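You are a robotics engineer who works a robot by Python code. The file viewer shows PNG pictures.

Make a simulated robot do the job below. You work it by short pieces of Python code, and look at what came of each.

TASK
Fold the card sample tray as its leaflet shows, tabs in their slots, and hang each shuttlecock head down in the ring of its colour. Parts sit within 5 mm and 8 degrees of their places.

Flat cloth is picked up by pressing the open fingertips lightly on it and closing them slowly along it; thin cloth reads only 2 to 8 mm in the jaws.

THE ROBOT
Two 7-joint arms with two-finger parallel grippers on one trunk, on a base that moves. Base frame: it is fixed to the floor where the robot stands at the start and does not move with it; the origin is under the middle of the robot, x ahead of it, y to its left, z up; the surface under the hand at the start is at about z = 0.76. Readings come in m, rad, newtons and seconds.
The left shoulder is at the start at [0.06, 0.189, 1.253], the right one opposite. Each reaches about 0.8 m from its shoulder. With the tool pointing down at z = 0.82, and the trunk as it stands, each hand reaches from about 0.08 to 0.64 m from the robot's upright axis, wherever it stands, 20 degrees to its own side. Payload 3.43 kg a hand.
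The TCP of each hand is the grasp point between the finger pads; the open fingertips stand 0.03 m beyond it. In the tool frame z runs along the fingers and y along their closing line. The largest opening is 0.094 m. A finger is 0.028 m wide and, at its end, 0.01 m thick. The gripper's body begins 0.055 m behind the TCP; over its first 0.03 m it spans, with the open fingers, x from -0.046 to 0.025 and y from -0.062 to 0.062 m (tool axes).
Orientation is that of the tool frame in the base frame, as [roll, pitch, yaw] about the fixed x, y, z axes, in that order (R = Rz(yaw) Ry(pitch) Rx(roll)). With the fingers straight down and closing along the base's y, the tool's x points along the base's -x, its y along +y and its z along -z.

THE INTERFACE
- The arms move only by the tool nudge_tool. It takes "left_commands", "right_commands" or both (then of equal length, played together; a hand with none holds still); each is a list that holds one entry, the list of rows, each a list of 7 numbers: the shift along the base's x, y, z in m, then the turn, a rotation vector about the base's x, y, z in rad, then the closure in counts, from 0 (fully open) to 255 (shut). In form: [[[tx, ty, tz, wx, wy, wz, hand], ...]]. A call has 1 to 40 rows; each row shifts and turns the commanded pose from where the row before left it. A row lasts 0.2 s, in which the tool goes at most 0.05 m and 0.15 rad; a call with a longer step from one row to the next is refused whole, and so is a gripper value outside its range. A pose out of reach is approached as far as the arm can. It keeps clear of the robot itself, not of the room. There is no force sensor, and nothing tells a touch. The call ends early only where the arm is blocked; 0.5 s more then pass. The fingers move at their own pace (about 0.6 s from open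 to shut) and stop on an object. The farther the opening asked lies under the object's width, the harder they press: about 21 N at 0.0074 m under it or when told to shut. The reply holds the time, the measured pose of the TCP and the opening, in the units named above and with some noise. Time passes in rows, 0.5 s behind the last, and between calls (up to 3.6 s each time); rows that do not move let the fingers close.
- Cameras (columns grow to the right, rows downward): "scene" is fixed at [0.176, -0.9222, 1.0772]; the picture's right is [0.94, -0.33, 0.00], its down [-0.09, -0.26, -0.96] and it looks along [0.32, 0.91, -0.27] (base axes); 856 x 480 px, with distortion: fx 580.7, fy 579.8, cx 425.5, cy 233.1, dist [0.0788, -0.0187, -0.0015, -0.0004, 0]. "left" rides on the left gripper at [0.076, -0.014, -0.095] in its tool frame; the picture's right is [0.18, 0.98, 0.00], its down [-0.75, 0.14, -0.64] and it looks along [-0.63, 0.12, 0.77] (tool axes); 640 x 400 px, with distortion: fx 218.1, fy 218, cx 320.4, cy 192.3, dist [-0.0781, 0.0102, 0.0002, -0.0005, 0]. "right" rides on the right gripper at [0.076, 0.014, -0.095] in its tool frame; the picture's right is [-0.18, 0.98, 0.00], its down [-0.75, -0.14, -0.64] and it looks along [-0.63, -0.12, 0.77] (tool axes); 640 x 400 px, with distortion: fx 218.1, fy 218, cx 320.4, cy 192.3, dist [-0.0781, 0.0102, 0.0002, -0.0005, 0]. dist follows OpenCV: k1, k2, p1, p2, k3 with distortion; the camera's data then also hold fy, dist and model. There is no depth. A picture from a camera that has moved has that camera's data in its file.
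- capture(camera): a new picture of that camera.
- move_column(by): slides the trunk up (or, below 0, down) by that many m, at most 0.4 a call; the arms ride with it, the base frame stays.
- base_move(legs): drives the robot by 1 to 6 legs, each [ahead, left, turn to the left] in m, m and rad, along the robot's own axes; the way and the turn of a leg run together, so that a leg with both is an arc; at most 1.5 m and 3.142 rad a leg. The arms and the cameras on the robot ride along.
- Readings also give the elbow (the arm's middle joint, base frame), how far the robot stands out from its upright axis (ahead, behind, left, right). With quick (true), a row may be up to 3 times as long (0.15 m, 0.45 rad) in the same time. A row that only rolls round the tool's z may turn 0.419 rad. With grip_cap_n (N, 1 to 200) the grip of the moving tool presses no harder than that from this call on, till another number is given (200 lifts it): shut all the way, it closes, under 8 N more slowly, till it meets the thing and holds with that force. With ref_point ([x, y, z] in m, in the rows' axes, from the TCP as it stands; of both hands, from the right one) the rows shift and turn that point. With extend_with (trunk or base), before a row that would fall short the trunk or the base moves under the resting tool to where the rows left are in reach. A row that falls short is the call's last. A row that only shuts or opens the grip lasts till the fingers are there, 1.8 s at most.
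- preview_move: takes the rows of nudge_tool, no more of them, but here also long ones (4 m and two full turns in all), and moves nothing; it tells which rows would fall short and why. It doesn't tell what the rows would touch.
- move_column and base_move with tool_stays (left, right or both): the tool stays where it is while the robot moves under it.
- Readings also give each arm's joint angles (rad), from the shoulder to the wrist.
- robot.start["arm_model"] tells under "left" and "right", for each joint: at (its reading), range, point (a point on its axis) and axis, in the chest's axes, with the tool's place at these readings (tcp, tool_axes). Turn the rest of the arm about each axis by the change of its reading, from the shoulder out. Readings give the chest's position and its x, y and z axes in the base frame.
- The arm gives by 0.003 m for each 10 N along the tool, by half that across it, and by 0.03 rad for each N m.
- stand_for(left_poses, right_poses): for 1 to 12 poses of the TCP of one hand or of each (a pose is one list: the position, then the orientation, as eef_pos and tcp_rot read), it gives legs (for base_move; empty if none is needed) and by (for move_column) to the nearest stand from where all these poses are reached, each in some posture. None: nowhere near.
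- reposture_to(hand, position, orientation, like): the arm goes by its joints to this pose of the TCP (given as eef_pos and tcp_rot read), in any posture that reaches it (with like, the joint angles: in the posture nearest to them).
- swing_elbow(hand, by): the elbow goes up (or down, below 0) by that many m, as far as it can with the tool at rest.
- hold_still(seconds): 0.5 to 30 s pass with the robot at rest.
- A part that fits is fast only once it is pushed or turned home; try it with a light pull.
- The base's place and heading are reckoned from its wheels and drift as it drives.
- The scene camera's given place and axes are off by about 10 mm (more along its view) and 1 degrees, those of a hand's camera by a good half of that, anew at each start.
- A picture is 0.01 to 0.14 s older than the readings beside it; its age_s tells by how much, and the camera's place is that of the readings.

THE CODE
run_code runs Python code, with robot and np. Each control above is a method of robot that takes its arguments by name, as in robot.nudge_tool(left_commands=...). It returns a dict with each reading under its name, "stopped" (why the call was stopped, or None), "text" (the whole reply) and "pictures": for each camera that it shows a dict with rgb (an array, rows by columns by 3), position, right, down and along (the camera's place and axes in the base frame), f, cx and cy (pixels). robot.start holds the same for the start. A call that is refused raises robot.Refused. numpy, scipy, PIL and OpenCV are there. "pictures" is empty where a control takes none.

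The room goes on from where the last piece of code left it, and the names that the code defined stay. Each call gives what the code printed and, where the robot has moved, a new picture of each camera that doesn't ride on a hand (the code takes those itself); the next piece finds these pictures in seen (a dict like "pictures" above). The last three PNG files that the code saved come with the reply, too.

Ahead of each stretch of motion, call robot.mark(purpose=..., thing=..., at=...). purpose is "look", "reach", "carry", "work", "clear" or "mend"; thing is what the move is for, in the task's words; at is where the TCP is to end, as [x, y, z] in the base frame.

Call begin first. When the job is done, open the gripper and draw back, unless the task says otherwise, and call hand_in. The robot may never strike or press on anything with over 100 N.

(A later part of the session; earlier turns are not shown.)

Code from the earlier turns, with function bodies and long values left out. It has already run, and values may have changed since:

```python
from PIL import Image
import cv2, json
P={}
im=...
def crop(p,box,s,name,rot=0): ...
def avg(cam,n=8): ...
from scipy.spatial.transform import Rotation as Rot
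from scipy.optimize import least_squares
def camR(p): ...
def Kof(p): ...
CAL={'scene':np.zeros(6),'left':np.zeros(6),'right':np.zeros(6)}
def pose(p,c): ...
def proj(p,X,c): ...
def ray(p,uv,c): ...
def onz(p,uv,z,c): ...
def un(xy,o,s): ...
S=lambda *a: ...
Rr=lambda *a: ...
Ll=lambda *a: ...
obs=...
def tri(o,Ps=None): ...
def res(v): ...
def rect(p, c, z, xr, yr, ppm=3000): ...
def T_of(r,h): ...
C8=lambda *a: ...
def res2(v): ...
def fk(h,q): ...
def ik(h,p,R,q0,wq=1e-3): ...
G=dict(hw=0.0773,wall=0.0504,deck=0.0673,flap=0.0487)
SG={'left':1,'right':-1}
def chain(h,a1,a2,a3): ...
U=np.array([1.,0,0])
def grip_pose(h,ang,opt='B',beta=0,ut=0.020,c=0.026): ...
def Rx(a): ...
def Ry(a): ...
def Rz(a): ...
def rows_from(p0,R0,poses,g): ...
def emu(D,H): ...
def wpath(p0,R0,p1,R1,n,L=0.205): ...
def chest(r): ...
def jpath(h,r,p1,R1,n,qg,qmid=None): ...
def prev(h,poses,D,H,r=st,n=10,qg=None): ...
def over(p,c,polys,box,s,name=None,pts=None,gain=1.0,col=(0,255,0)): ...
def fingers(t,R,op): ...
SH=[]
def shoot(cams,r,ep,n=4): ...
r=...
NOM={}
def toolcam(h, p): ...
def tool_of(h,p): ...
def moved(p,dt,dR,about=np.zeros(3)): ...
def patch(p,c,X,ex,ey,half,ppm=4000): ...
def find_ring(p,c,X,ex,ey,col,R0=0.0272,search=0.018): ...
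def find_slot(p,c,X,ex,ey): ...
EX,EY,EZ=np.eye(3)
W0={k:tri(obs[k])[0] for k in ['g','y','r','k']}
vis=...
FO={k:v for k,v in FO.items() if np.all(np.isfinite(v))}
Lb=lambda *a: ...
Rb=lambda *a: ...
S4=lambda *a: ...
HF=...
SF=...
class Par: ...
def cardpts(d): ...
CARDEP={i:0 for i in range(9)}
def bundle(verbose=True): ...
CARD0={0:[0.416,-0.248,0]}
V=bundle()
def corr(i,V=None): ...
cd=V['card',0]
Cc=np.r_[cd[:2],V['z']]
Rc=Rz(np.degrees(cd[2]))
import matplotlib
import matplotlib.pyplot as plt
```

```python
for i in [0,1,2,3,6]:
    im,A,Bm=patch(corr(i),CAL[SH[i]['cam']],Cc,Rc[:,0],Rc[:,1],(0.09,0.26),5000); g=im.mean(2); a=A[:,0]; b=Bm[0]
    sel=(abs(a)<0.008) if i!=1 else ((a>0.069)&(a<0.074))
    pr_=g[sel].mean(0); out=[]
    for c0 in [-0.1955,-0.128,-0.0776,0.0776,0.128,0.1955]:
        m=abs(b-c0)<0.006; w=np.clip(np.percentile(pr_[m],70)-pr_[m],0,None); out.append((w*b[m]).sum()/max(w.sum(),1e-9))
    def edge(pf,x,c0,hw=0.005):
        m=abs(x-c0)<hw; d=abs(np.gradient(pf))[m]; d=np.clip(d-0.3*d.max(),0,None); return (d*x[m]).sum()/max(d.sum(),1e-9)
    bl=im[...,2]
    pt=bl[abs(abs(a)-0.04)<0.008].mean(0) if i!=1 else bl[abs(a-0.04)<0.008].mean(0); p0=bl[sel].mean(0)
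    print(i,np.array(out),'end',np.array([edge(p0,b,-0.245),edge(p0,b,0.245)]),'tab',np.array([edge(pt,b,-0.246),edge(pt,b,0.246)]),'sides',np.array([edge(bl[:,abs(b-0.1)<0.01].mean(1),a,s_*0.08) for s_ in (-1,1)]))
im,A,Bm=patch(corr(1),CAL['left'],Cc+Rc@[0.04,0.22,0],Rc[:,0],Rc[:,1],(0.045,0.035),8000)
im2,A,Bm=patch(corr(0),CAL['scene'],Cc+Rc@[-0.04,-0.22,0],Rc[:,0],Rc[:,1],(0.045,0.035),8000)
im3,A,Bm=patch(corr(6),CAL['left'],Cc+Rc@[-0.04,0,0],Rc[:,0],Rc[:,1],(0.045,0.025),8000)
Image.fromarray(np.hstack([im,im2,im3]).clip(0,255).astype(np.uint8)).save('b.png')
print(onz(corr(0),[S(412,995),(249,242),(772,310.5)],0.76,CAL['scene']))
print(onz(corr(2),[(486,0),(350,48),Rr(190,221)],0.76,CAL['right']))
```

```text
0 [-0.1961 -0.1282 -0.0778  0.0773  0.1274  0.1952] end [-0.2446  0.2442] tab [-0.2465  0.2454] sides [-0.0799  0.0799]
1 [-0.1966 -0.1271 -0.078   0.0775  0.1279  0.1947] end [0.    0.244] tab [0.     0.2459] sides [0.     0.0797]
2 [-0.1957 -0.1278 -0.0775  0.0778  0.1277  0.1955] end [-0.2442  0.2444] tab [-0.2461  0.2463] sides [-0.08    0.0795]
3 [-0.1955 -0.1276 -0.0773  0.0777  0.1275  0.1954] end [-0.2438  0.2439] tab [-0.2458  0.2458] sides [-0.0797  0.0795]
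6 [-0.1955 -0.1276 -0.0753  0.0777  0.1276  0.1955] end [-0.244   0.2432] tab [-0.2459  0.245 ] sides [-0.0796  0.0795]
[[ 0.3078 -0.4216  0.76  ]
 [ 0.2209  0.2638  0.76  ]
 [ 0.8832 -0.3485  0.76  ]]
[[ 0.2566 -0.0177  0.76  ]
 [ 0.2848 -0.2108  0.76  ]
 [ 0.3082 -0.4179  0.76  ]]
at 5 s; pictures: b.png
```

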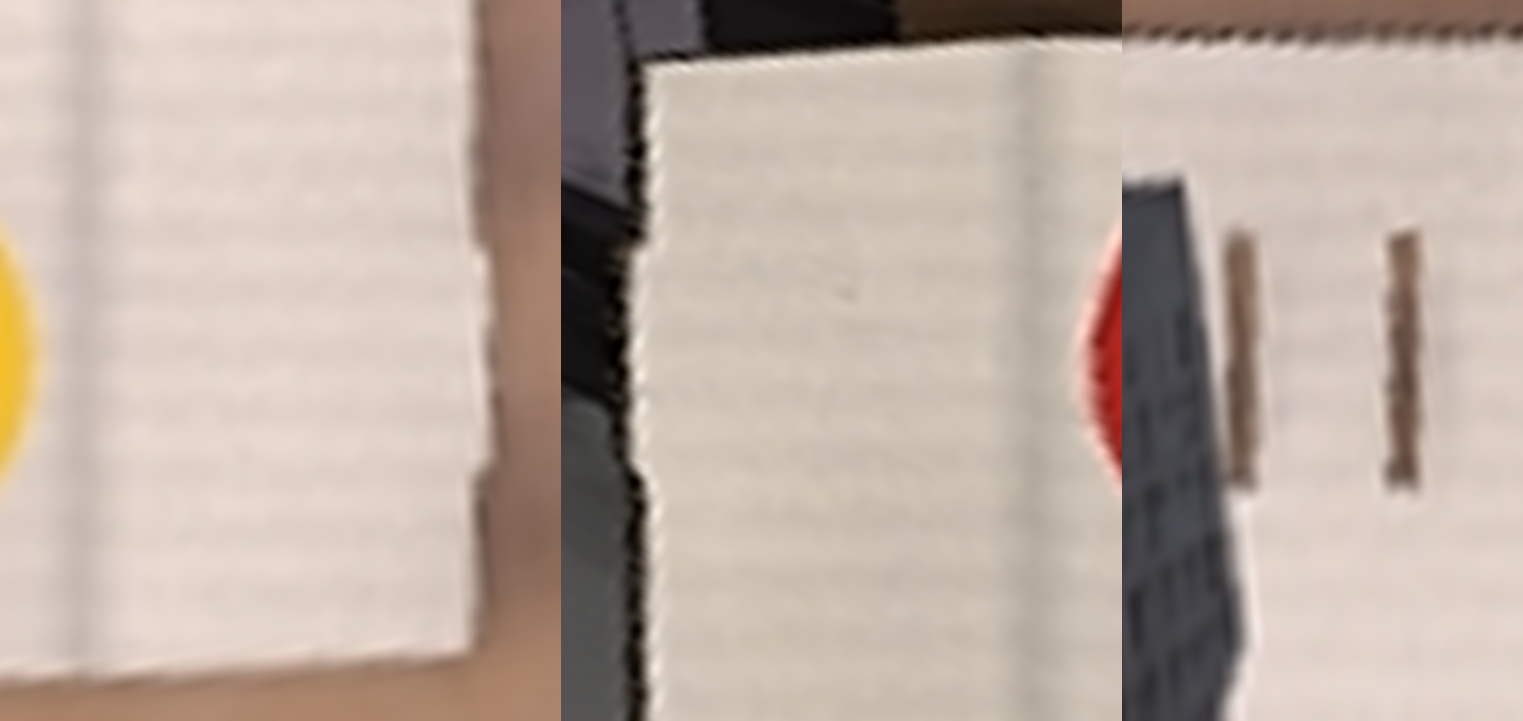

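```python
G.update(hw=0.0776,wall=0.0500,deck=0.0679,flap=0.0486)
LAST=r
CMD={}
for h,ids in (('left',6),('right',7)):
    t1,R1=T_of(LAST,h); t2,R2=tool_of(h,corr(ids)); CMD[h]=((t1+t2)/2,Rot.from_matrix([R1,R2]).mean().as_matrix())
GR={'left':0,'right':0}
def cnt(w): return float(np.clip(255*(1-w/0.094),0,255))
def interp(a,b,f):
    return a[0]+(b[0]-a[0])*f, Rot.from_rotvec(f*Rot.from_matrix(b[1]@a[1].T).as_rotvec()).as_matrix()@a[1]
def cost(a,b,v,w): return max(np.linalg.norm(b[0]-a[0])/v,np.linalg.norm(Rot.from_matrix(b[1]@a[1].T).as_rotvec())/w,1e-6)
def prof(n,ramp=2.5):
    t=(np.arange(n)+0.5); v=np.minimum(1,np.minimum(t,n-t)/ramp+0.12); s=np.cumsum(v); return s/s[-1],v.max()/s[-1]
def resample(paths,v=0.035,w=0.135,n=None,ramp=2.5):
    # paths: dict hand -> dense list of poses, same length, first = start
    hs=list(paths); m=len(paths[hs[0]])
    c=np.r_[0,np.cumsum([max(cost(paths[h][i],paths[h][i+1],v,w) for h in hs) for i in range(m-1)])]
    if n is None:
        n=1
        while prof(n,ramp)[1]*c[-1]>1: n+=1
    x=np.interp(prof(n,ramp)[0]*c[-1],c,np.arange(m)); out={}
    for h in hs:
        out[h]=[interp(paths[h][min(int(k),m-2)],paths[h][min(int(k),m-2)+1],k-min(int(k),m-2)) for k in x]
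    return out,x/(m-1)
def mkrows(ps,grips=None):
    grips=grips or {}; cm={}
    for h in ps: cm[h+'_commands']=[rows_from(*CMD[h],ps[h],grips.get(h,GR[h]))]
    return cm
def brief(r):
    print('t',r.get('t'),'stopped',r['stopped'])
    for h in ('left','right'):
        t,R=T_of(r,h); print(' ',h,t,'err mm',((t-CMD[h][0])*1e3).round(1),'rot err',Rot.from_matrix(R@CMD[h][1].T).as_rotvec().round(3),'open',r[h+'_opening'],'q',r[h+'_joint angles'])
    print('  chest z',r['chest position'][2])
def play(ps,grips=None,check=True,**kw):
    global LAST
    cm=mkrows(ps,grips)
    if check:
        pv=robot.preview_move(**cm)
        if 'every row is in reach' not in pv['text']: raise RuntimeError(pv['text'])
    r=robot.nudge_tool(**cm,**kw); LAST=r
    for h in ps: CMD[h]=ps[h][-1]; GR[h]=cm[h+'_commands'][0][-1][6]
    brief(r)
    if r['stopped']: print(r['text'])
    return r
def line(a,b,m=20): return [interp(a,b,f) for f in np.linspace(0,1,m)]
FO_=Cc+Rc@[-0.08,0,-0.001]; FR=Rc.copy()
def W(ps): return FO_+FR@ps[0],FR@ps[1]
pre=W(grip_pose('right',(0,0,0),ut=-0.022))
pth,q1,e=jpath('right',LAST,*pre,40,[0.1,1.2,1.2,0.8,0,-1.7,1.55]); print(q1,e)
ps,_=resample({'right':[CMD['right']]+pth})
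for p,R in ps['right']: print((p+0.03*R[:,2]).round(3),R[:,2].round(2))
print(robot.preview_move(**mkrows(ps))['text'])
```

```text
[ 0.0512  1.1851  1.3787  0.7883  0.0774 -1.7805  1.587 ] 1.5986326140406113e-05
[ 0.166 -0.527  0.878] [ 0.03 -0.   -1.  ]
[ 0.188 -0.528  0.865] [ 0.09 -0.02 -1.  ]
[ 0.218 -0.528  0.849] [ 0.18 -0.03 -0.98]
[ 0.245 -0.528  0.833] [ 0.26 -0.04 -0.96]
[ 0.271 -0.526  0.819] [ 0.34 -0.05 -0.94]
[ 0.293 -0.524  0.805] [ 0.43 -0.06 -0.9 ]
[ 0.313 -0.521  0.793] [ 0.5  -0.07 -0.86]
[ 0.331 -0.518  0.782] [ 0.58 -0.07 -0.81]
[ 0.345 -0.513  0.772] [ 0.65 -0.07 -0.76]
[ 0.356 -0.509  0.764] [ 0.71 -0.07 -0.7 ]
[ 0.364 -0.504  0.758] [ 0.77 -0.07 -0.64]
[ 0.369 -0.498  0.753] [ 0.82 -0.07 -0.57]
[ 0.37  -0.493  0.749] [ 0.87 -0.06 -0.49]
[ 0.368 -0.487  0.747] [ 0.91 -0.06 -0.42]
[ 0.363 -0.482  0.747] [ 0.94 -0.05 -0.34]
[ 0.355 -0.476  0.748] [ 0.97 -0.04 -0.26]
[ 0.344 -0.471  0.751] [ 0.98 -0.03 -0.17]
[ 0.33  -0.466  0.755] [ 1.   -0.02 -0.09]
[ 0.318 -0.463  0.759] [ 1.   -0.01 -0.03]
[ 0.312 -0.462  0.761] [ 1.   -0.01  0.  ]
every row is in reach
at 5 s; pictures: scene
```

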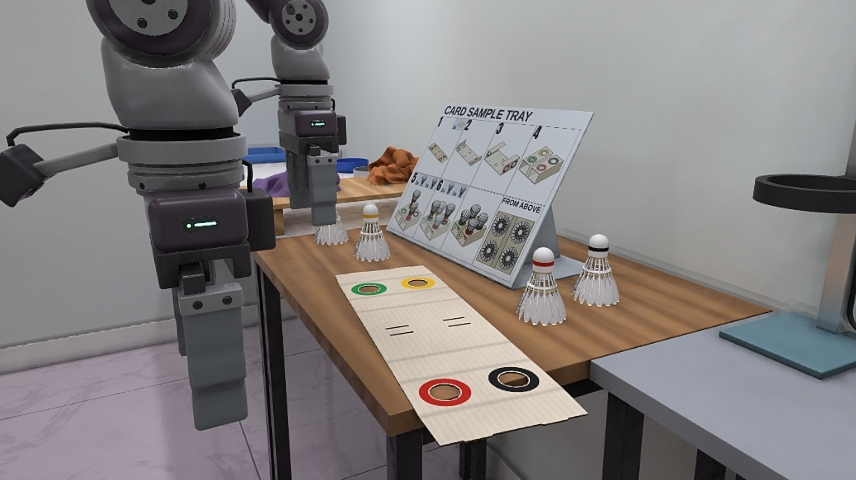

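```python
def bez(Ps,f):
    Ps=[np.array(p,float) for p in Ps]
    while len(Ps)>1: Ps=[a+(b-a)*f for a,b in zip(Ps[:-1],Ps[1:])]
    return Ps[0]
def tip(ps): return ps[0]+0.03*ps[1][:,2]
def via(h,tgt,qg,ctrl,m=40):
    pth,q1,e=jpath(h,LAST,*tgt,m,qg); print('q goal',q1.round(2),round(e,4))
    out=[CMD[h]]
    for i,(p,R) in enumerate(pth): out.append((bez([tip(CMD[h])]+list(ctrl)+[tip(tgt)],(i+1)/m)-0.03*R[:,2],R))
    return out
pth=via('right',pre,q1,[(0.30,-0.53,0.81),(0.305,-0.48,0.762)])
ps,fr=resample({'right':pth})
for p,R in ps['right']: print((p+0.03*R[:,2]).round(3),R[:,2].round(2))
r=play(ps,{'right':[cnt(0.094-0.058*min(1,f*1.3)) for f in fr]})
print(shoot(['left','right','scene'],r,1))
crop(SH[-2]['p'],(0,0,640,400),2.5,'a.png')
```

```text
q goal [ 0.05  1.18  1.39  0.78  0.08 -1.78  1.59] 0.0
[ 0.164 -0.527  0.879] [ 0.03 -0.   -1.  ]
[ 0.18  -0.526  0.871] [ 0.09 -0.02 -1.  ]
[ 0.2   -0.526  0.859] [ 0.18 -0.03 -0.98]
[ 0.218 -0.524  0.848] [ 0.26 -0.04 -0.96]
[ 0.234 -0.522  0.837] [ 0.34 -0.05 -0.94]
[ 0.248 -0.518  0.828] [ 0.43 -0.06 -0.9 ]
[ 0.26  -0.515  0.818] [ 0.5  -0.07 -0.86]
[ 0.27  -0.511  0.81 ] [ 0.58 -0.07 -0.81]
[ 0.279 -0.506  0.802] [ 0.65 -0.07 -0.76]
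[ 0.286 -0.502  0.794] [ 0.71 -0.07 -0.7 ]
[ 0.292 -0.497  0.788] [ 0.77 -0.07 -0.64]
[ 0.297 -0.492  0.782] [ 0.82 -0.07 -0.57]
[ 0.301 -0.487  0.776] [ 0.87 -0.06 -0.49]
[ 0.304 -0.482  0.772] [ 0.91 -0.06 -0.42]
[ 0.306 -0.477  0.768] [ 0.94 -0.05 -0.34]
[ 0.308 -0.473  0.765] [ 0.97 -0.04 -0.26]
[ 0.31  -0.469  0.763] [ 0.98 -0.03 -0.17]
[ 0.311 -0.465  0.761] [ 1.   -0.02 -0.09]
[ 0.312 -0.463  0.761] [ 1.   -0.01 -0.03]
[ 0.312 -0.462  0.761] [ 1.   -0.01  0.  ]
t 9.9 stopped None
  left [ 0.2813 -0.1717  0.9372] err mm [ 0.3  0.3 -0.5] rot err [ 0. -0. -0.] open 0.0941 q [-0.291, 0.597, 0.276, 1.566, -0.003, 0.702, 0.293]
  right [ 0.2808 -0.4603  0.7609] err mm [-1.4  1.1  0.3] rot err [-0.003 -0.001 -0.003] open 0.0361 q [0.038, 1.164, 1.382, 0.822, 0.094, -1.799, 1.59]
  chest z 1.1204
[9, 10, 11]
at 10 s; pictures: scene, a.png
```

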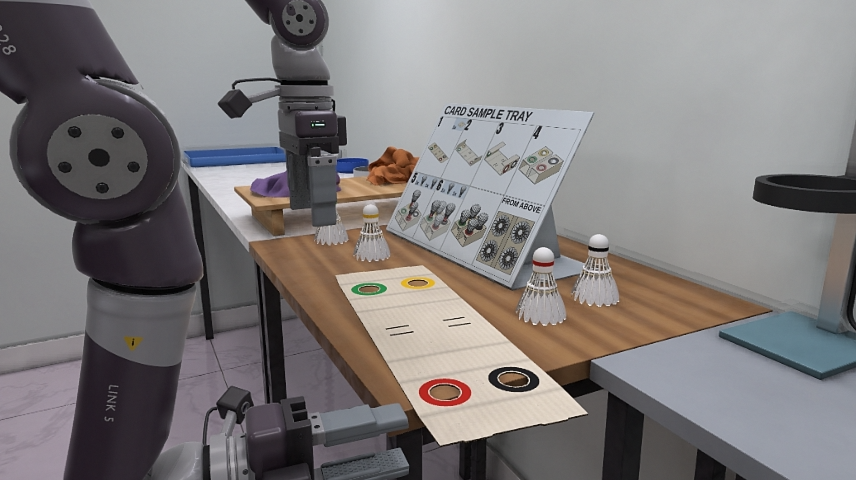

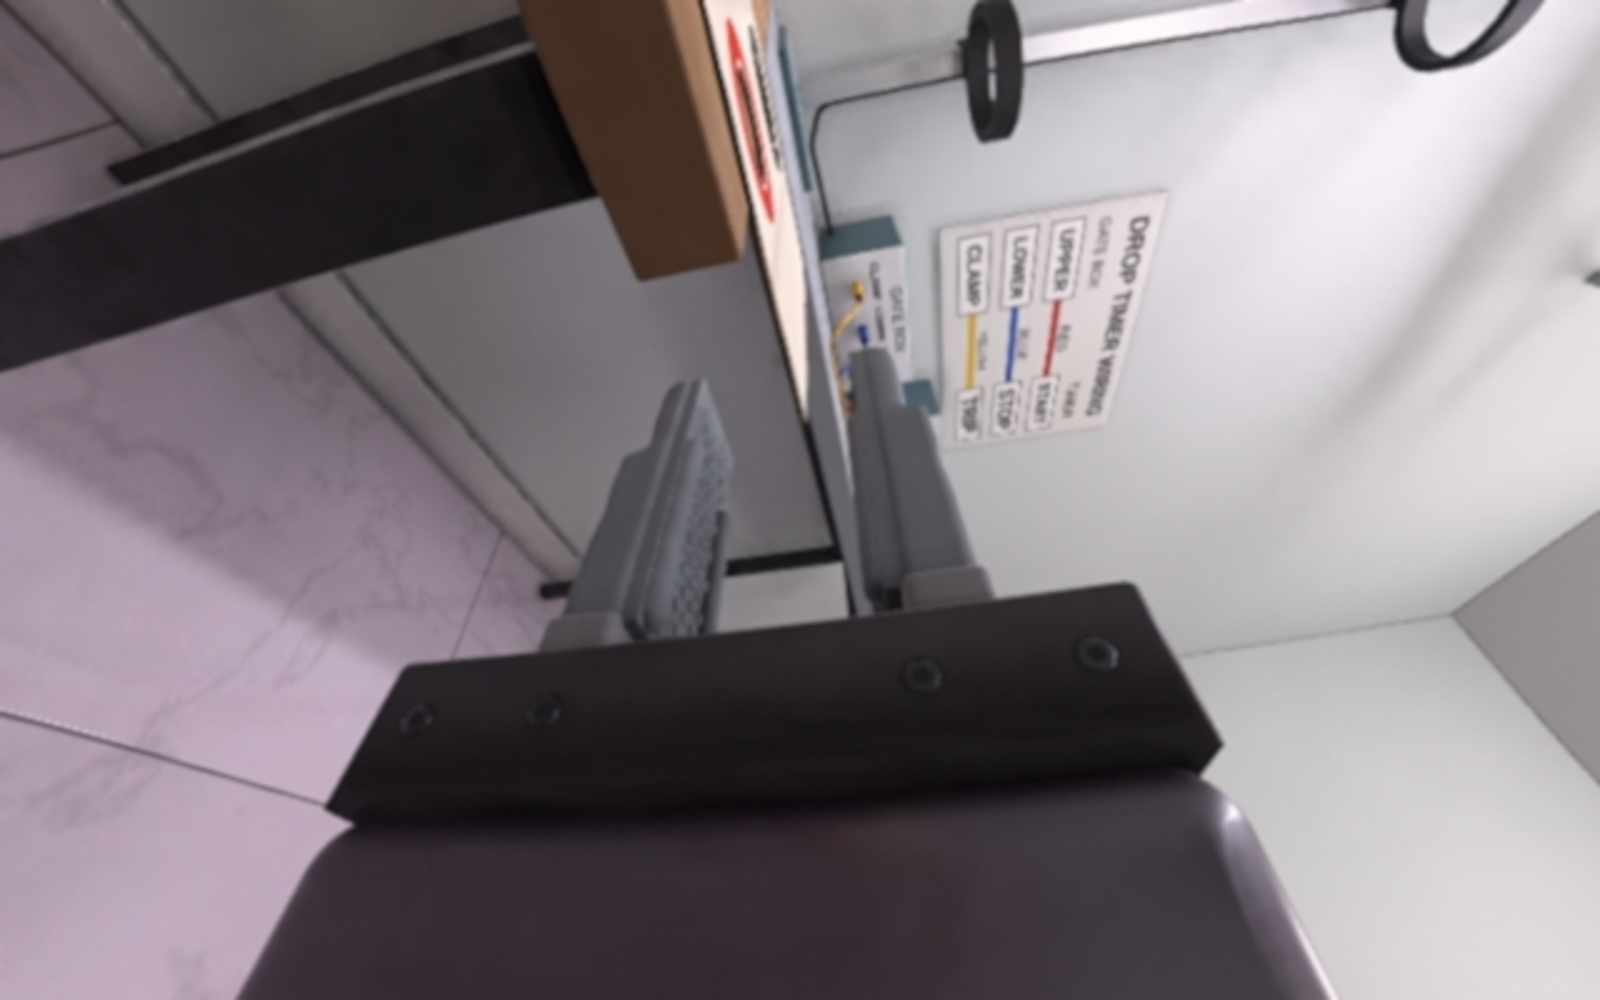

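```python
def card_polys(aL=(0,0,0),aR=(0,0,0),O=None,R=None,dz=0.001):
    O=FO_ if O is None else O; R=FR if R is None else R; out=[]
    Wp=lambda L:[O+R@np.array(x) for x in L]
    out.append(Wp([(0,-G['hw'],dz),(0.16,-G['hw'],dz),(0.16,G['hw'],dz),(0,G['hw'],dz),(0,-G['hw'],dz)]))
    for sy in (-0.0103,0.0103):
        for u in (0.04,0.12): out.append(Wp([(u+a,sy+b,dz) for a,b in [(-.016,-.0018),(.016,-.0018),(.016,.0018),(-.016,.0018),(-.016,-.0018)]]))
    for h,a in (('left',aL),('right',aR)):
        c1,c2,c3,d=chain(h,*a); sg=SG[h]; nrm=lambda d:np.cross(U,d)*sg*dz
        for p,q in ((c1,c2),(c2,c3)):
            n=nrm((q-p)/np.linalg.norm(q-p)); out.append(Wp([p+n,q+n,q+n+0.16*U,p+n+0.16*U,p+n]))
        n=nrm(d); e=c3+G['flap']*d+n; L=[c3+n,e+0.0035*U]
        for u in (0.04,0.12): L+=[e+(u-.014)*U,e+(u-.013)*U+0.002*d,e+(u+.013)*U+0.002*d,e+(u+.014)*U]
        out.append(Wp(L+[e+0.1565*U,c3+n+0.16*U]))
        dd=(c3-c2)/G['deck']
        for u in (0.04,0.12): out.append(Wp([(c2+c3)/2+nrm(dd)+u*U+0.0271*(np.cos(t)*U+np.sin(t)*dd) for t in np.linspace(0,2*np.pi,25)]))
    return out
def view(i,polys,box,s,name=None,gain=1,**k): return over(corr(i),CAL[SH[i]['cam']],polys,box,s,name,gain=gain,**k)
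t,R=tool_of('right',SH[10]['p']); print(t,Rot.from_matrix(R@CMD['right'][1].T).as_rotvec())
fp=fingers(t,R,0.0361+0.001)
view(10,card_polys()+fp,(240,0,400,200),6,'a.png')
view(11,card_polys()+fp,(280,350,600,480),5,'b.png')
view(9,card_polys()+fp,(0,0,440,260),3.5,'c.png');
```

```text
[ 0.2811 -0.4608  0.7607] [ 0.0005 -0.0032 -0.0029]
at 10 s; pictures: a.png, b.png, c.png
```

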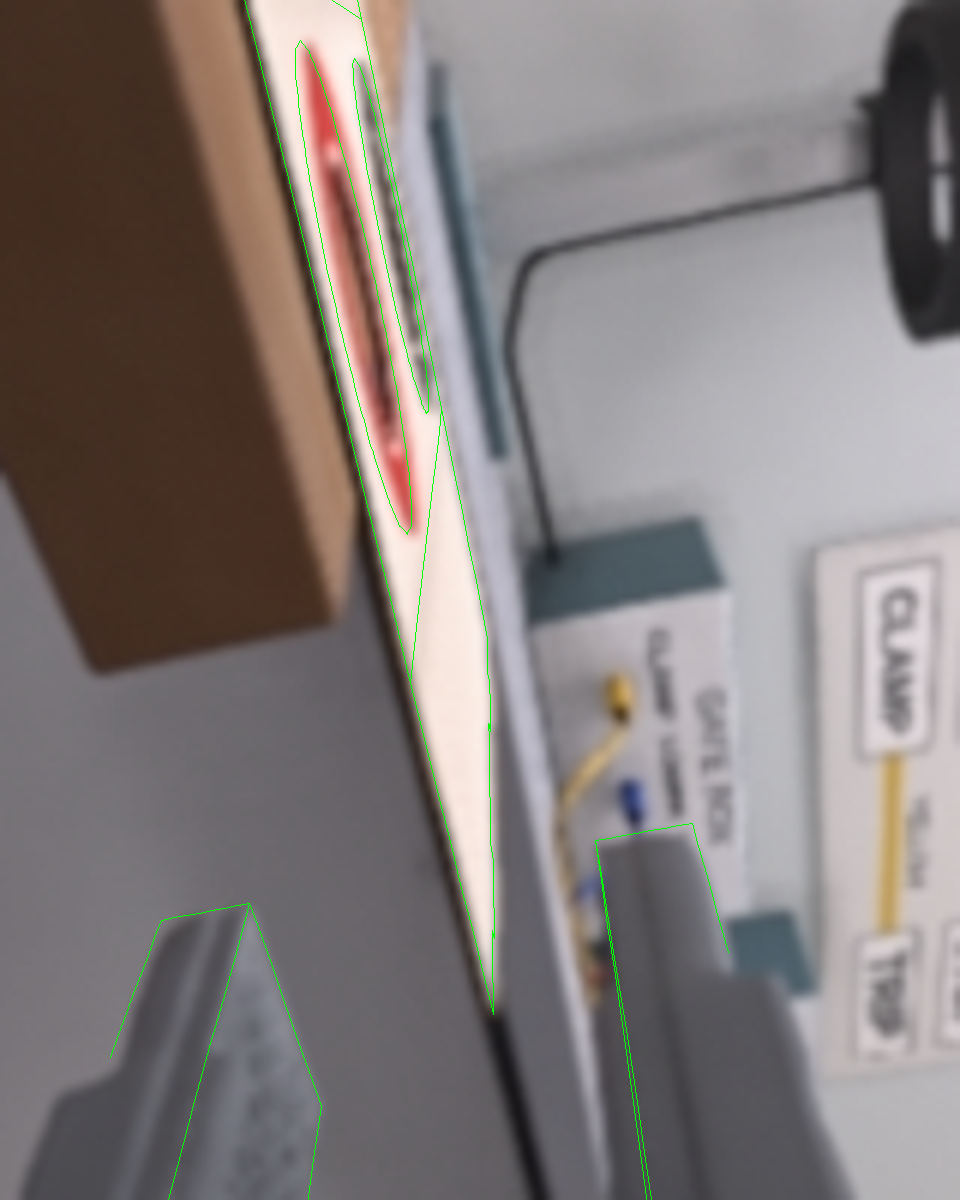

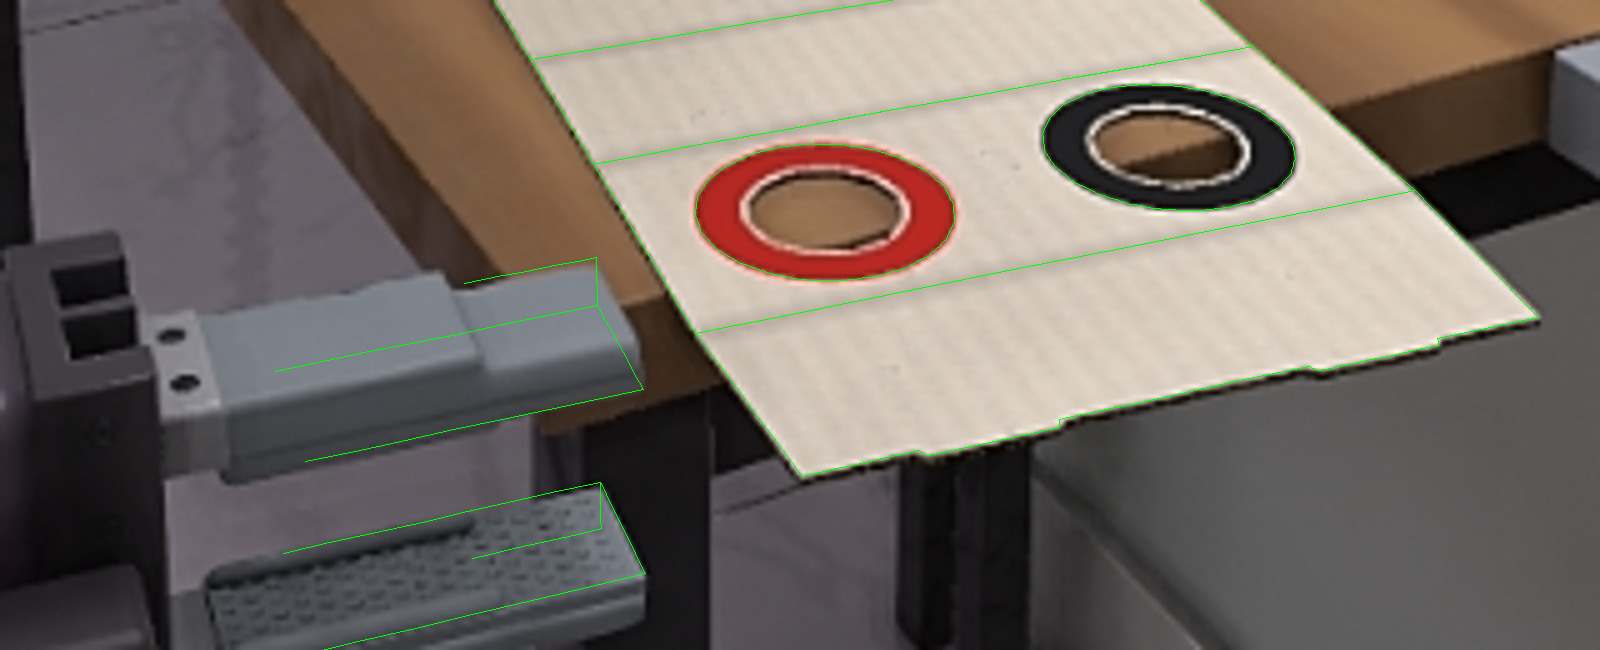

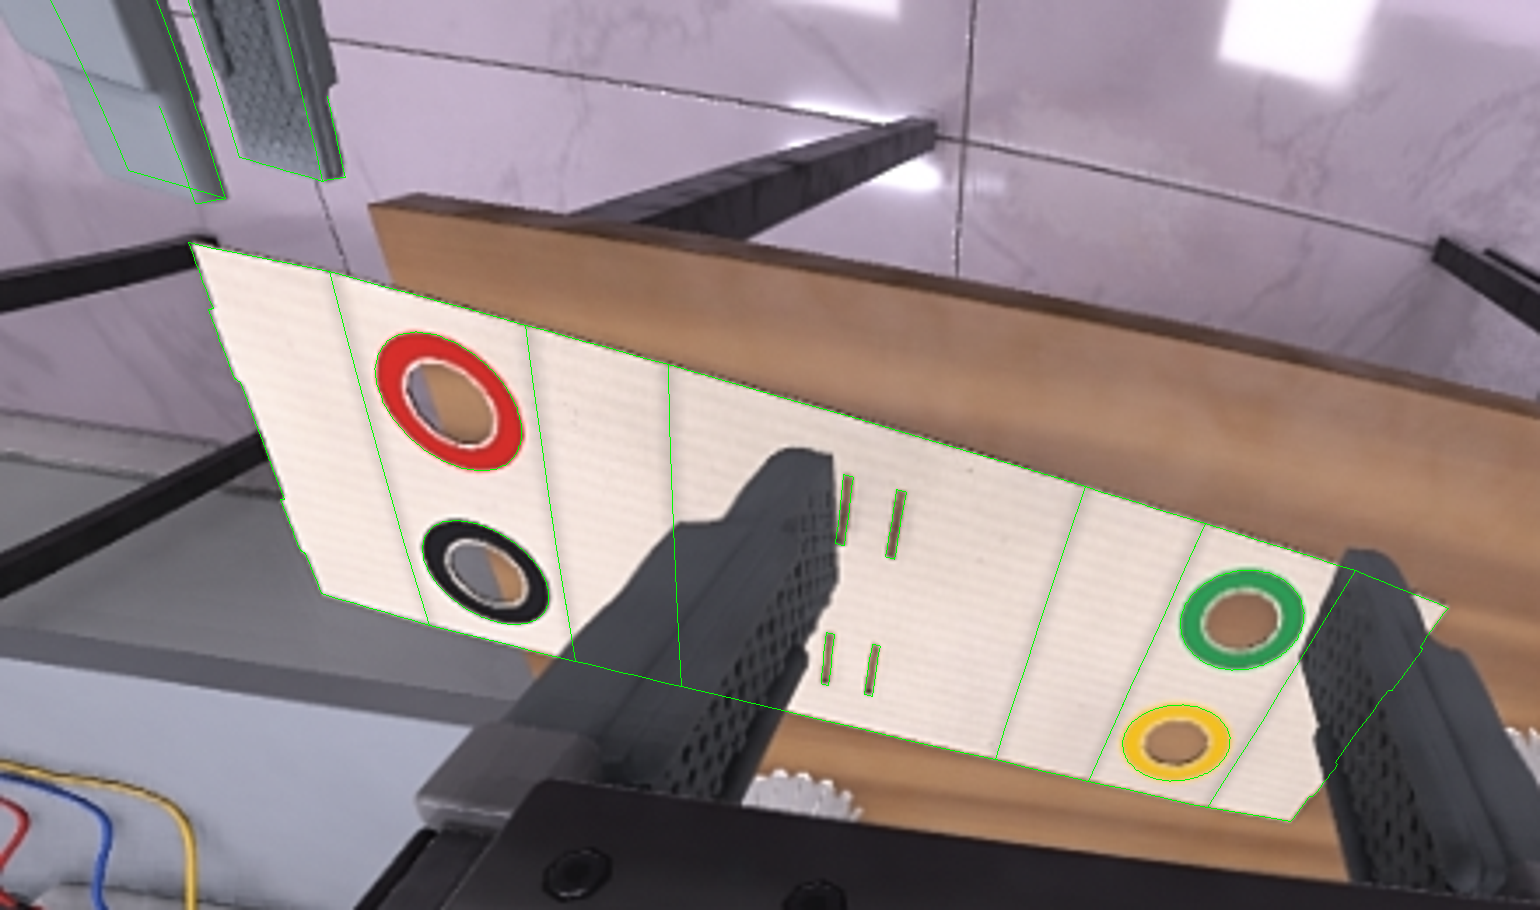

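```python
def meas(h,r,i=None):
    L=[T_of(r,h)]
    if i is not None: L.append(tool_of(h,SH[i]['p']))
    return np.mean([l[0] for l in L],0),Rot.from_matrix([l[1] for l in L]).mean().as_matrix()
def sync(h,r,i=None,k=0.8): CMD[h]=interp(CMD[h],meas(h,r,i),k)
sync('right',r,10)
FO_[2]=0.761
g0=W(grip_pose('right',(0,0,0),ut=0.0215))
robot.mark(purpose='reach',thing='card sample tray, right end flap',at=g0[0].tolist())
ps,fr=resample({'right':line(CMD['right'],g0)},v=0.016,ramp=1.5)
n=len(ps['right']); gs=[cnt(0.036-0.016*f) for f in fr]
ps['right']+= [g0]; gs+=[255]
r=play(ps,{'right':gs})
ids=shoot(['left','right','scene'],r,1); print(ids)
t,R=tool_of('right',SH[ids[1]]['p']); fp=fingers(t,R,0.002)
view(ids[1],card_polys()+fp,(240,0,400,260),4,'a.png')
view(ids[2],card_polys()+fp,(280,350,600,480),5,'b.png');
```

```text
t 11.6 stopped None
  left [ 0.2812 -0.1717  0.9372] err mm [ 0.2  0.3 -0.5] rot err [ 0. -0. -0.] open 0.0941 q [-0.291, 0.597, 0.276, 1.566, -0.003, 0.702, 0.293]
  right [ 0.3239 -0.4613  0.7603] err mm [-1.8  0.3 -0.7] rot err [ 0.001 -0.001  0.005] open 0.0008 q [0.065, 1.185, 1.288, 0.778, 0.058, -1.684, 1.578]
  chest z 1.1204
[12, 13, 14]
at 12 s; pictures: scene, a.png, b.png
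```

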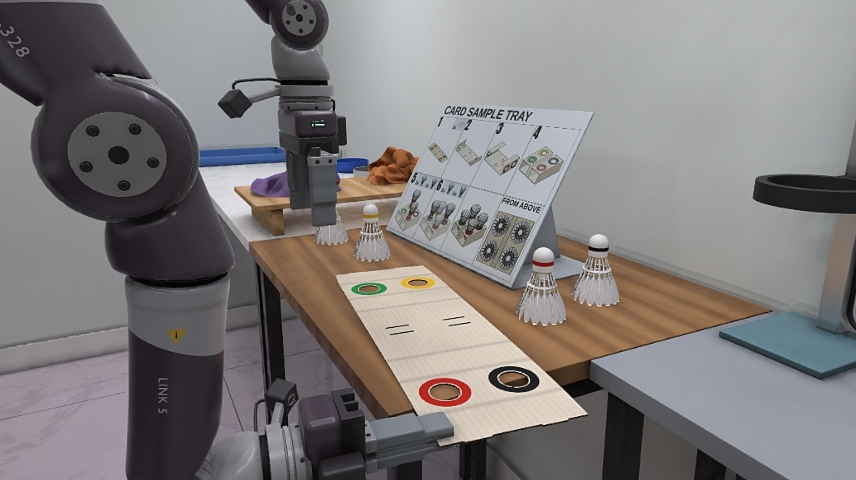

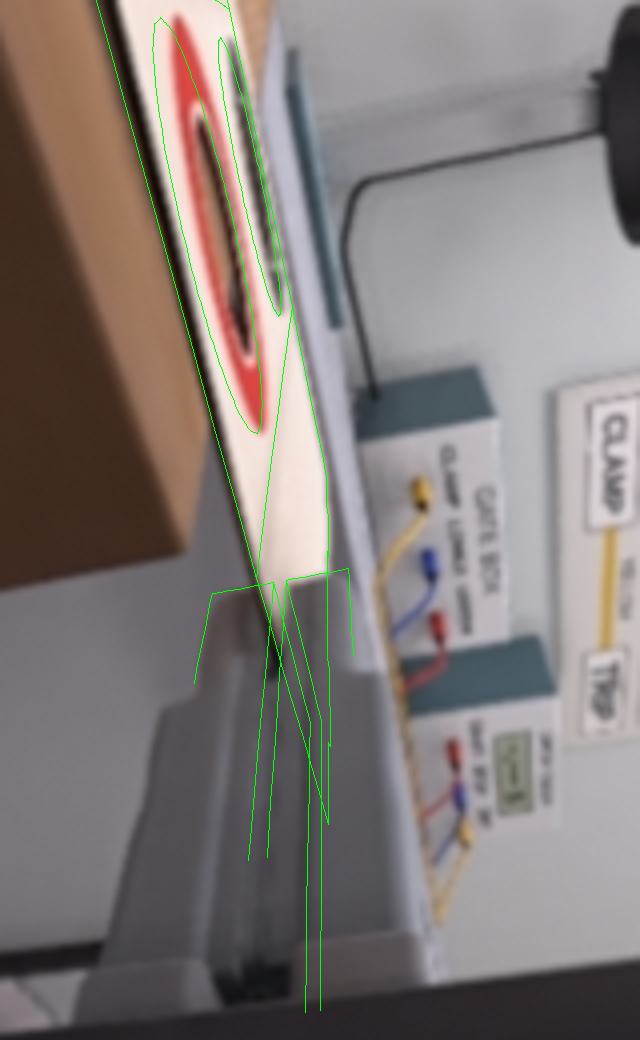

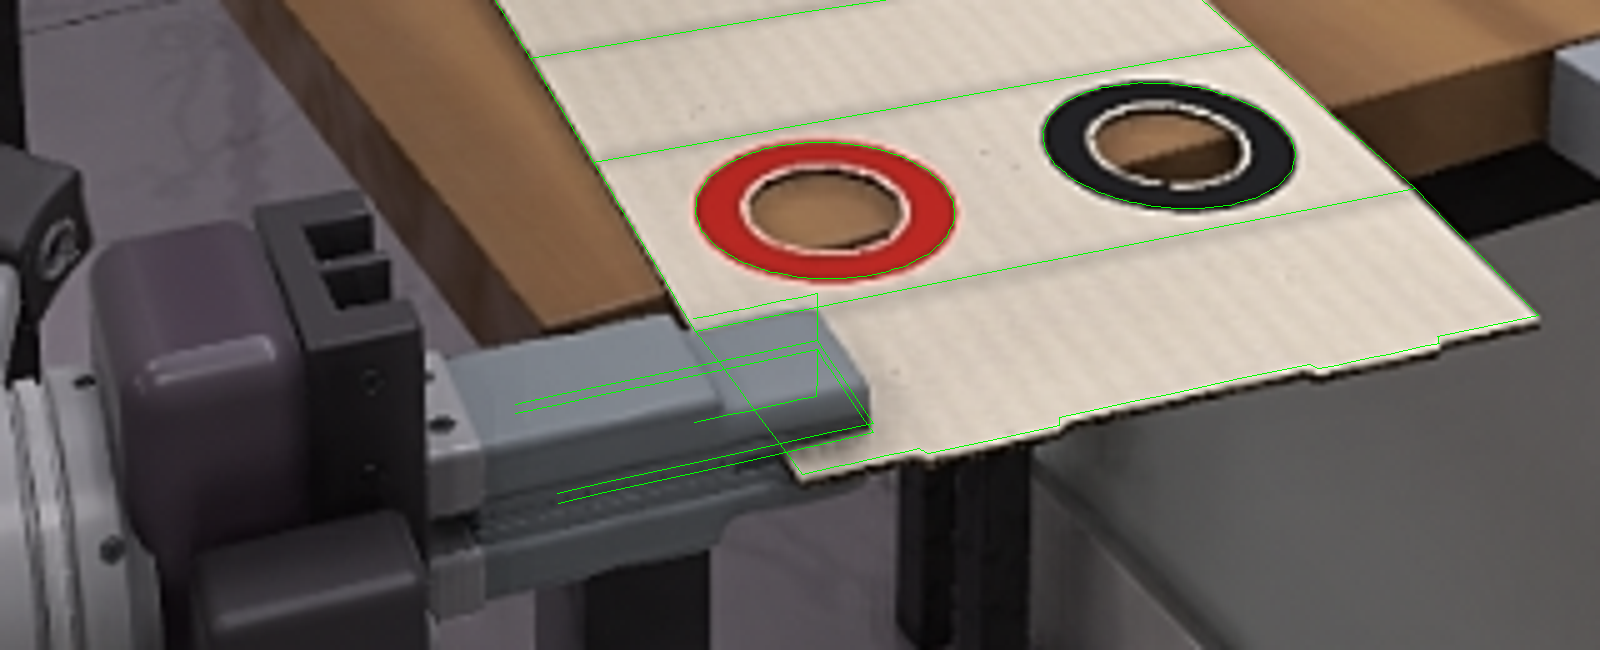

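```python
print(t,Rot.from_matrix(R@CMD['right'][1].T).as_rotvec())
tm,Rm=meas('right',r,ids[1]); print('grip in card frame',FR.T@(tm-FO_))
TH=7.3; RT=Rz(TH); corner=np.array([0.3082,-0.419,0.761])
OT=corner+RT@[-0.0265,0.168,0]; print(OT)
dR=RT@FR.T
tgt=(OT+dR@(CMD['right'][0]-FO_)+[0,0,0.0012],dR@CMD['right'][1]); print(tgt[0])
robot.mark(purpose='carry',thing='card sample tray blank',at=tgt[0].tolist())
ps,fr=resample({'right':line(CMD['right'],tgt)},v=0.012,w=0.022,ramp=2)
print(len(fr))
r=play(ps)
ids=shoot(['left','right','scene'],r,1); print(ids)
FO_=OT.copy(); FR=RT.copy()
t,R=tool_of('right',SH[ids[1]]['p']); fp=fingers(t,R,0.002); print(t,Rot.from_matrix(R@CMD['right'][1].T).as_rotvec())
view(ids[0],card_polys()+fp,(0,0,480,260),3.3,'a.png')
view(ids[2],card_polys()+fp,(200,250,600,480),4,'b.png');
```

```text
[ 0.325  -0.4613  0.7616] [0.0016 0.0002 0.004 ]
grip in card frame [-0.0098 -0.2212 -0.0001]
[ 0.2606 -0.2557  0.761 ]
[ 0.2803 -0.4765  0.7622]
8
t 13.6 stopped None
  left [ 0.2813 -0.1719  0.9372] err mm [ 0.3  0.1 -0.5] rot err [ 0. -0. -0.] open 0.0941 q [-0.291, 0.599, 0.276, 1.566, -0.003, 0.702, 0.293]
  right [ 0.2799 -0.4765  0.7618] err mm [-0.4  0.  -0.4] rot err [ 0.003  0.002 -0.   ] open 0.0008 q [0.283, 1.154, 1.379, 0.829, -0.295, -1.782, 1.51]
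  chest z 1.1204
[15, 16, 17]
[ 0.2801 -0.4773  0.7622] [ 0.0035  0.0039 -0.001 ]
at 14 s; pictures: scene, a.png, b.png
```

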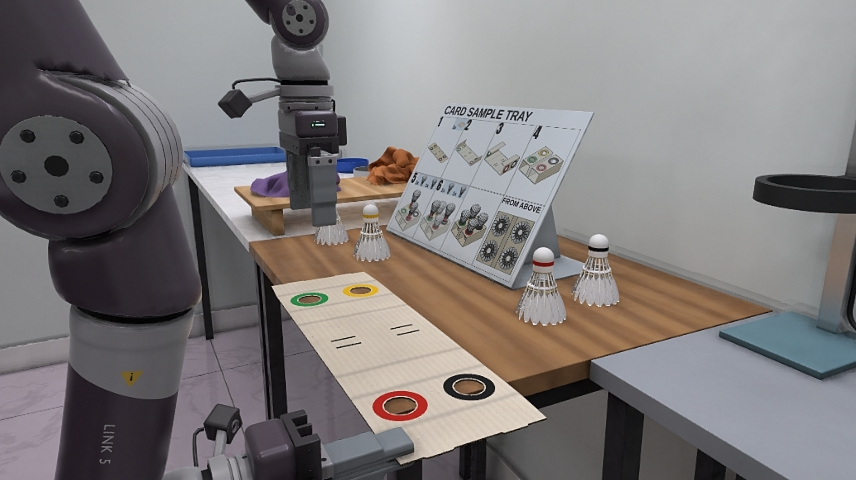

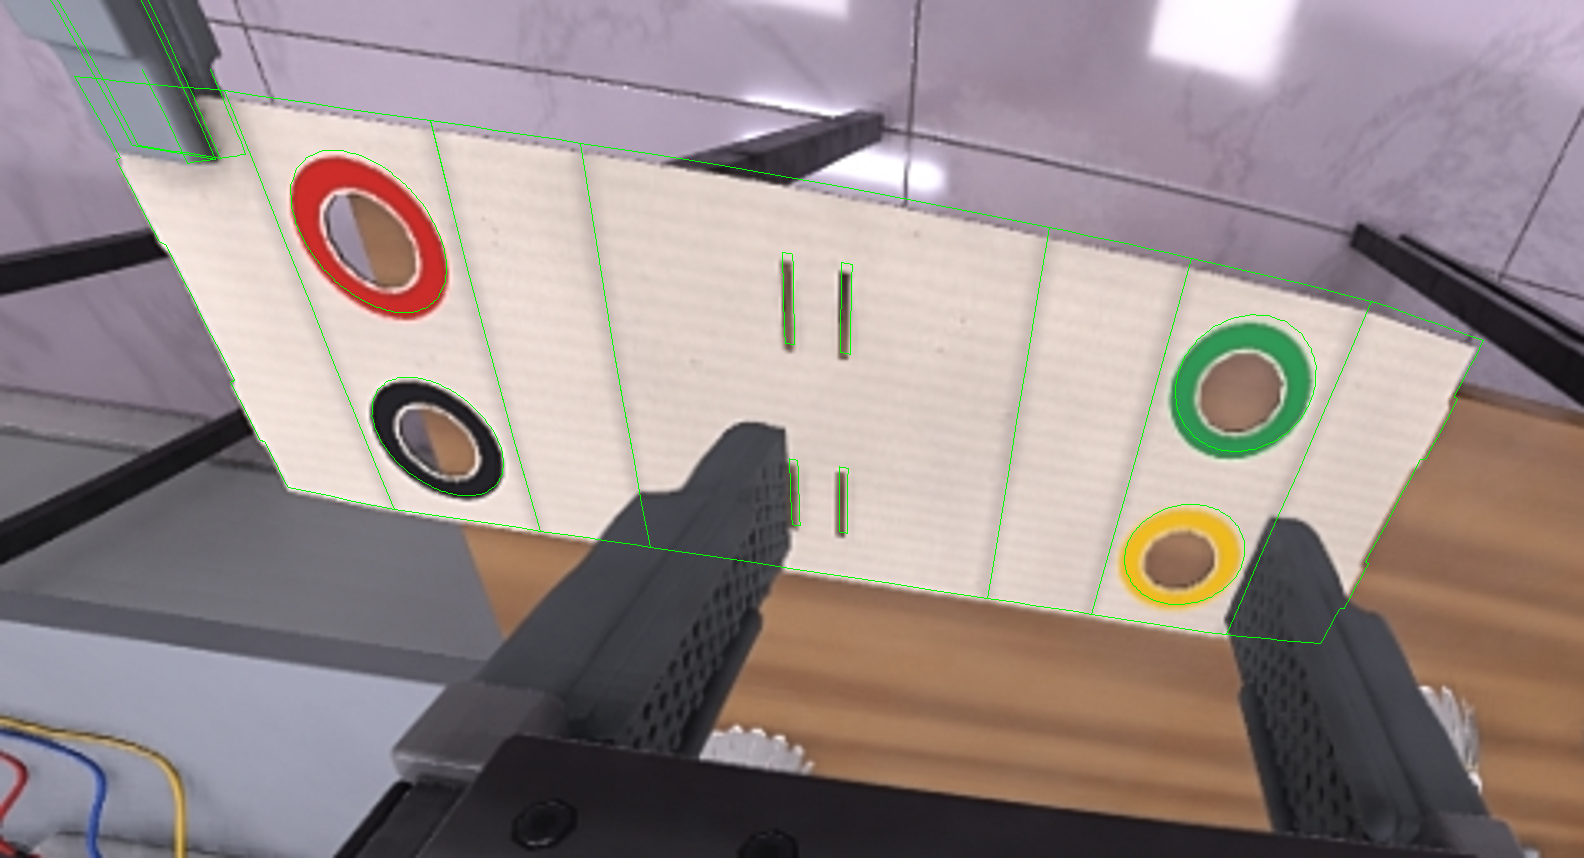

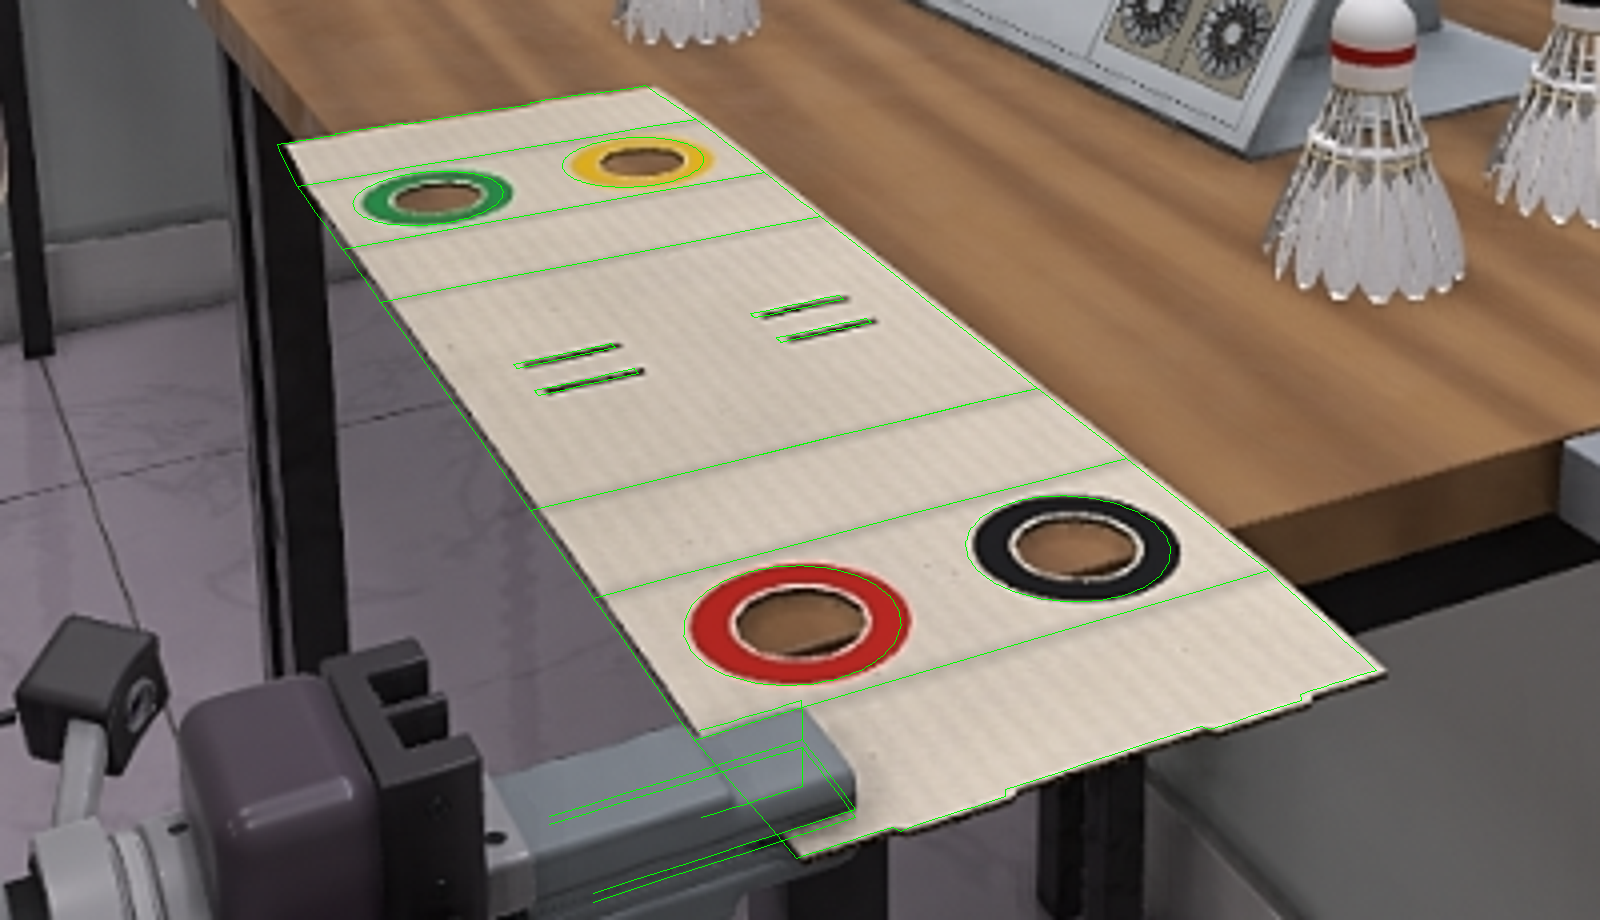

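```python
def fit_flat(items):
    cp=cardpts(V['dim']); A=[];Bq=[]
    for i,ks in items.items():
        p=corr(i); c=CAL[SH[i]['cam']]; a=[];b=[]
        for k in ks:
            loc=np.r_[np.array(cp[k])+[0.08,0],0.001]; X0=FO_+FR@loc
            X=find_ring(p,c,X0,FR[:,0],FR[:,1],k)[1] if len(k)==1 else find_slot(p,c,X0,FR[:,0],FR[:,1])[1]
            a.append(loc); b.append(X); 
        a=np.array(a); b=np.array(b)
        s=least_squares(lambda x:((a@Rz(x[2]).T)[:,:2]+x[:2]-b[:,:2]).ravel()*1e3,[FO_[0],FO_[1],7]); print(i,s.x,abs(s.fun).max()); A.append(s.x)
    return np.mean(A,0)
x=fit_flat({15:['r','k','g','y'],17:['r','k','g','y']})
FO_=np.r_[x[:2],0.761]; FR=Rz(x[2])
e=onz(corr(15),[(1460/3.3,392/3.3),(1583/3.3,423/3.3)],0.76,CAL['left']); print('table edge in card frame',(e-FO_)@FR,(corner-FO_)@FR)
tm,Rm=meas('right',r,16); print('right grip',FR.T@(tm-FO_),(FR.T@Rm).round(4))
pre=W(grip_pose('left',(0,0,0),ut=-0.02))
pth=via('left',pre,[-0.1,1.2,1.3,0.8,0,-1.7,-1.55],[(0.25,-0.10,0.86),(0.205,-0.04,0.775)])
ps,fr=resample({'left':pth})
for p,R in ps['left']: print((FR.T@(p+0.03*R[:,2]-FO_)).round(3),R[:,2].round(2),(FR.T@(p+R@[0.1,0,-0.1]-FO_)).round(3))
print(robot.preview_move(**mkrows(ps))['text'])
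```

```text
15 [ 0.2632 -0.2561  7.1234] 0.5029221347481322
17 [ 0.2632 -0.2563  7.113 ] 0.9877026888072821
table edge in card frame [[ 0.0214  0.2486 -0.001 ]
 [ 0.0214  0.3072 -0.001 ]] [ 0.0245 -0.1671  0.    ]
right grip [-0.0107 -0.221   0.001 ] [[-0.0026  0.0023  1.    ]
 [ 1.     -0.0035  0.0026]
 [ 0.0035  1.     -0.0023]]
q goal [ 0.11  1.17  1.47  0.85 -0.12 -1.91  1.53] 0.0
[0.027 0.086 0.144] [ 0.03 -0.   -1.  ] [-0.077  0.084  0.271]
[0.024 0.096 0.137] [ 0.1  -0.01 -1.  ] [-0.088  0.089  0.257]
[0.019 0.109 0.127] [ 0.19 -0.02 -0.98] [-0.102  0.095  0.237]
[0.015 0.122 0.117] [ 0.29 -0.02 -0.96] [-0.114  0.101  0.216]
[0.01  0.135 0.106] [ 0.38 -0.02 -0.93] [-0.125  0.106  0.194]
[0.005 0.147 0.095] [ 0.47 -0.02 -0.88] [-0.135  0.111  0.172]
[0.001 0.158 0.083] [ 0.55 -0.02 -0.83] [-0.142  0.115  0.151]
[-0.004  0.169  0.072] [ 0.63 -0.02 -0.78] [-0.149  0.118  0.13 ]
[-0.008  0.179  0.061] [ 0.7  -0.01 -0.71] [-0.154  0.121  0.11 ]
[-0.012  0.189  0.051] [ 0.77 -0.   -0.64] [-0.157  0.124  0.091]
[-0.015  0.197  0.04 ] [ 0.83  0.01 -0.56] [-0.159  0.125  0.073]
[-0.018  0.204  0.031] [ 0.88  0.02 -0.48] [-0.16   0.127  0.056]
[-0.02   0.21   0.022] [ 0.92  0.04 -0.39] [-0.16   0.127  0.042]
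[-0.021  0.215  0.015] [ 0.95  0.06 -0.3 ] [-0.159  0.127  0.029]
[-0.022  0.219  0.009] [ 0.98  0.08 -0.2 ] [-0.157  0.126  0.018]
[-0.022  0.221  0.004] [ 0.99  0.1  -0.1 ] [-0.154  0.124  0.008]
[-0.021  0.221  0.001] [ 0.99  0.12 -0.03] [-0.151  0.122  0.002]
[-0.02   0.221 -0.   ] [ 0.99  0.12 -0.  ] [-0.15   0.121 -0.   ]
every row is in reach
at 14 s; pictures: scene
```

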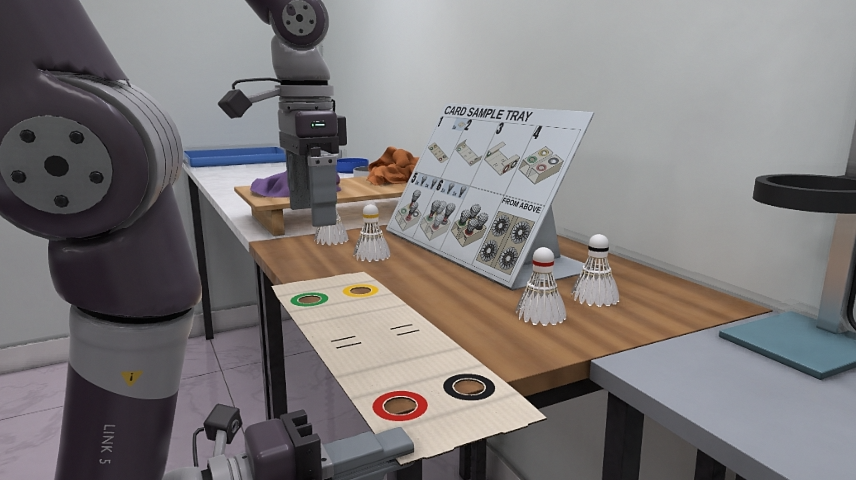

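```python
robot.mark(purpose='reach',thing='card sample tray, left end flap',at=W(grip_pose('left',(0,0,0),ut=0.018))[0].tolist())
r=play(ps,{'left':[cnt(0.094-0.060*min(1,f*1.4)) for f in fr]})
ids=shoot(['left','right','scene'],r,1); print(ids)
t,R=tool_of('left',SH[ids[0]]['p']); fp=fingers(t,R,0.035); print(t,Rot.from_matrix(R@CMD['left'][1].T).as_rotvec())
te=[[FO_+FR@[0.0214,0.1,-0.001],FO_+FR@[0.0214,0.4,-0.001]]]
view(ids[0],card_polys()+fp+te,(200,0,400,200),6,'a.png')
view(ids[2],card_polys()+fp,(160,220,400,340),6,'b.png');
```

```text
t 17.6 stopped None
  left [ 0.185  -0.0412  0.7599] err mm [-1.2  1.4 -1.1] rot err [-0.003 -0.     0.003] open 0.034 q [0.108, 1.229, 1.311, 1.012, -0.112, -1.981, 1.531]
  right [ 0.2811 -0.4755  0.7615] err mm [ 0.8  1.  -0.7] rot err [0.002 0.003 0.002] open 0.0008 q [0.281, 1.152, 1.379, 0.831, -0.295, -1.78, 1.51]
  chest z 1.1199
[18, 19, 20]
[ 0.1869 -0.0413  0.7602] [-0.0055 -0.      0.004 ]
at 18 s; pictures: scene, a.png, b.png
```

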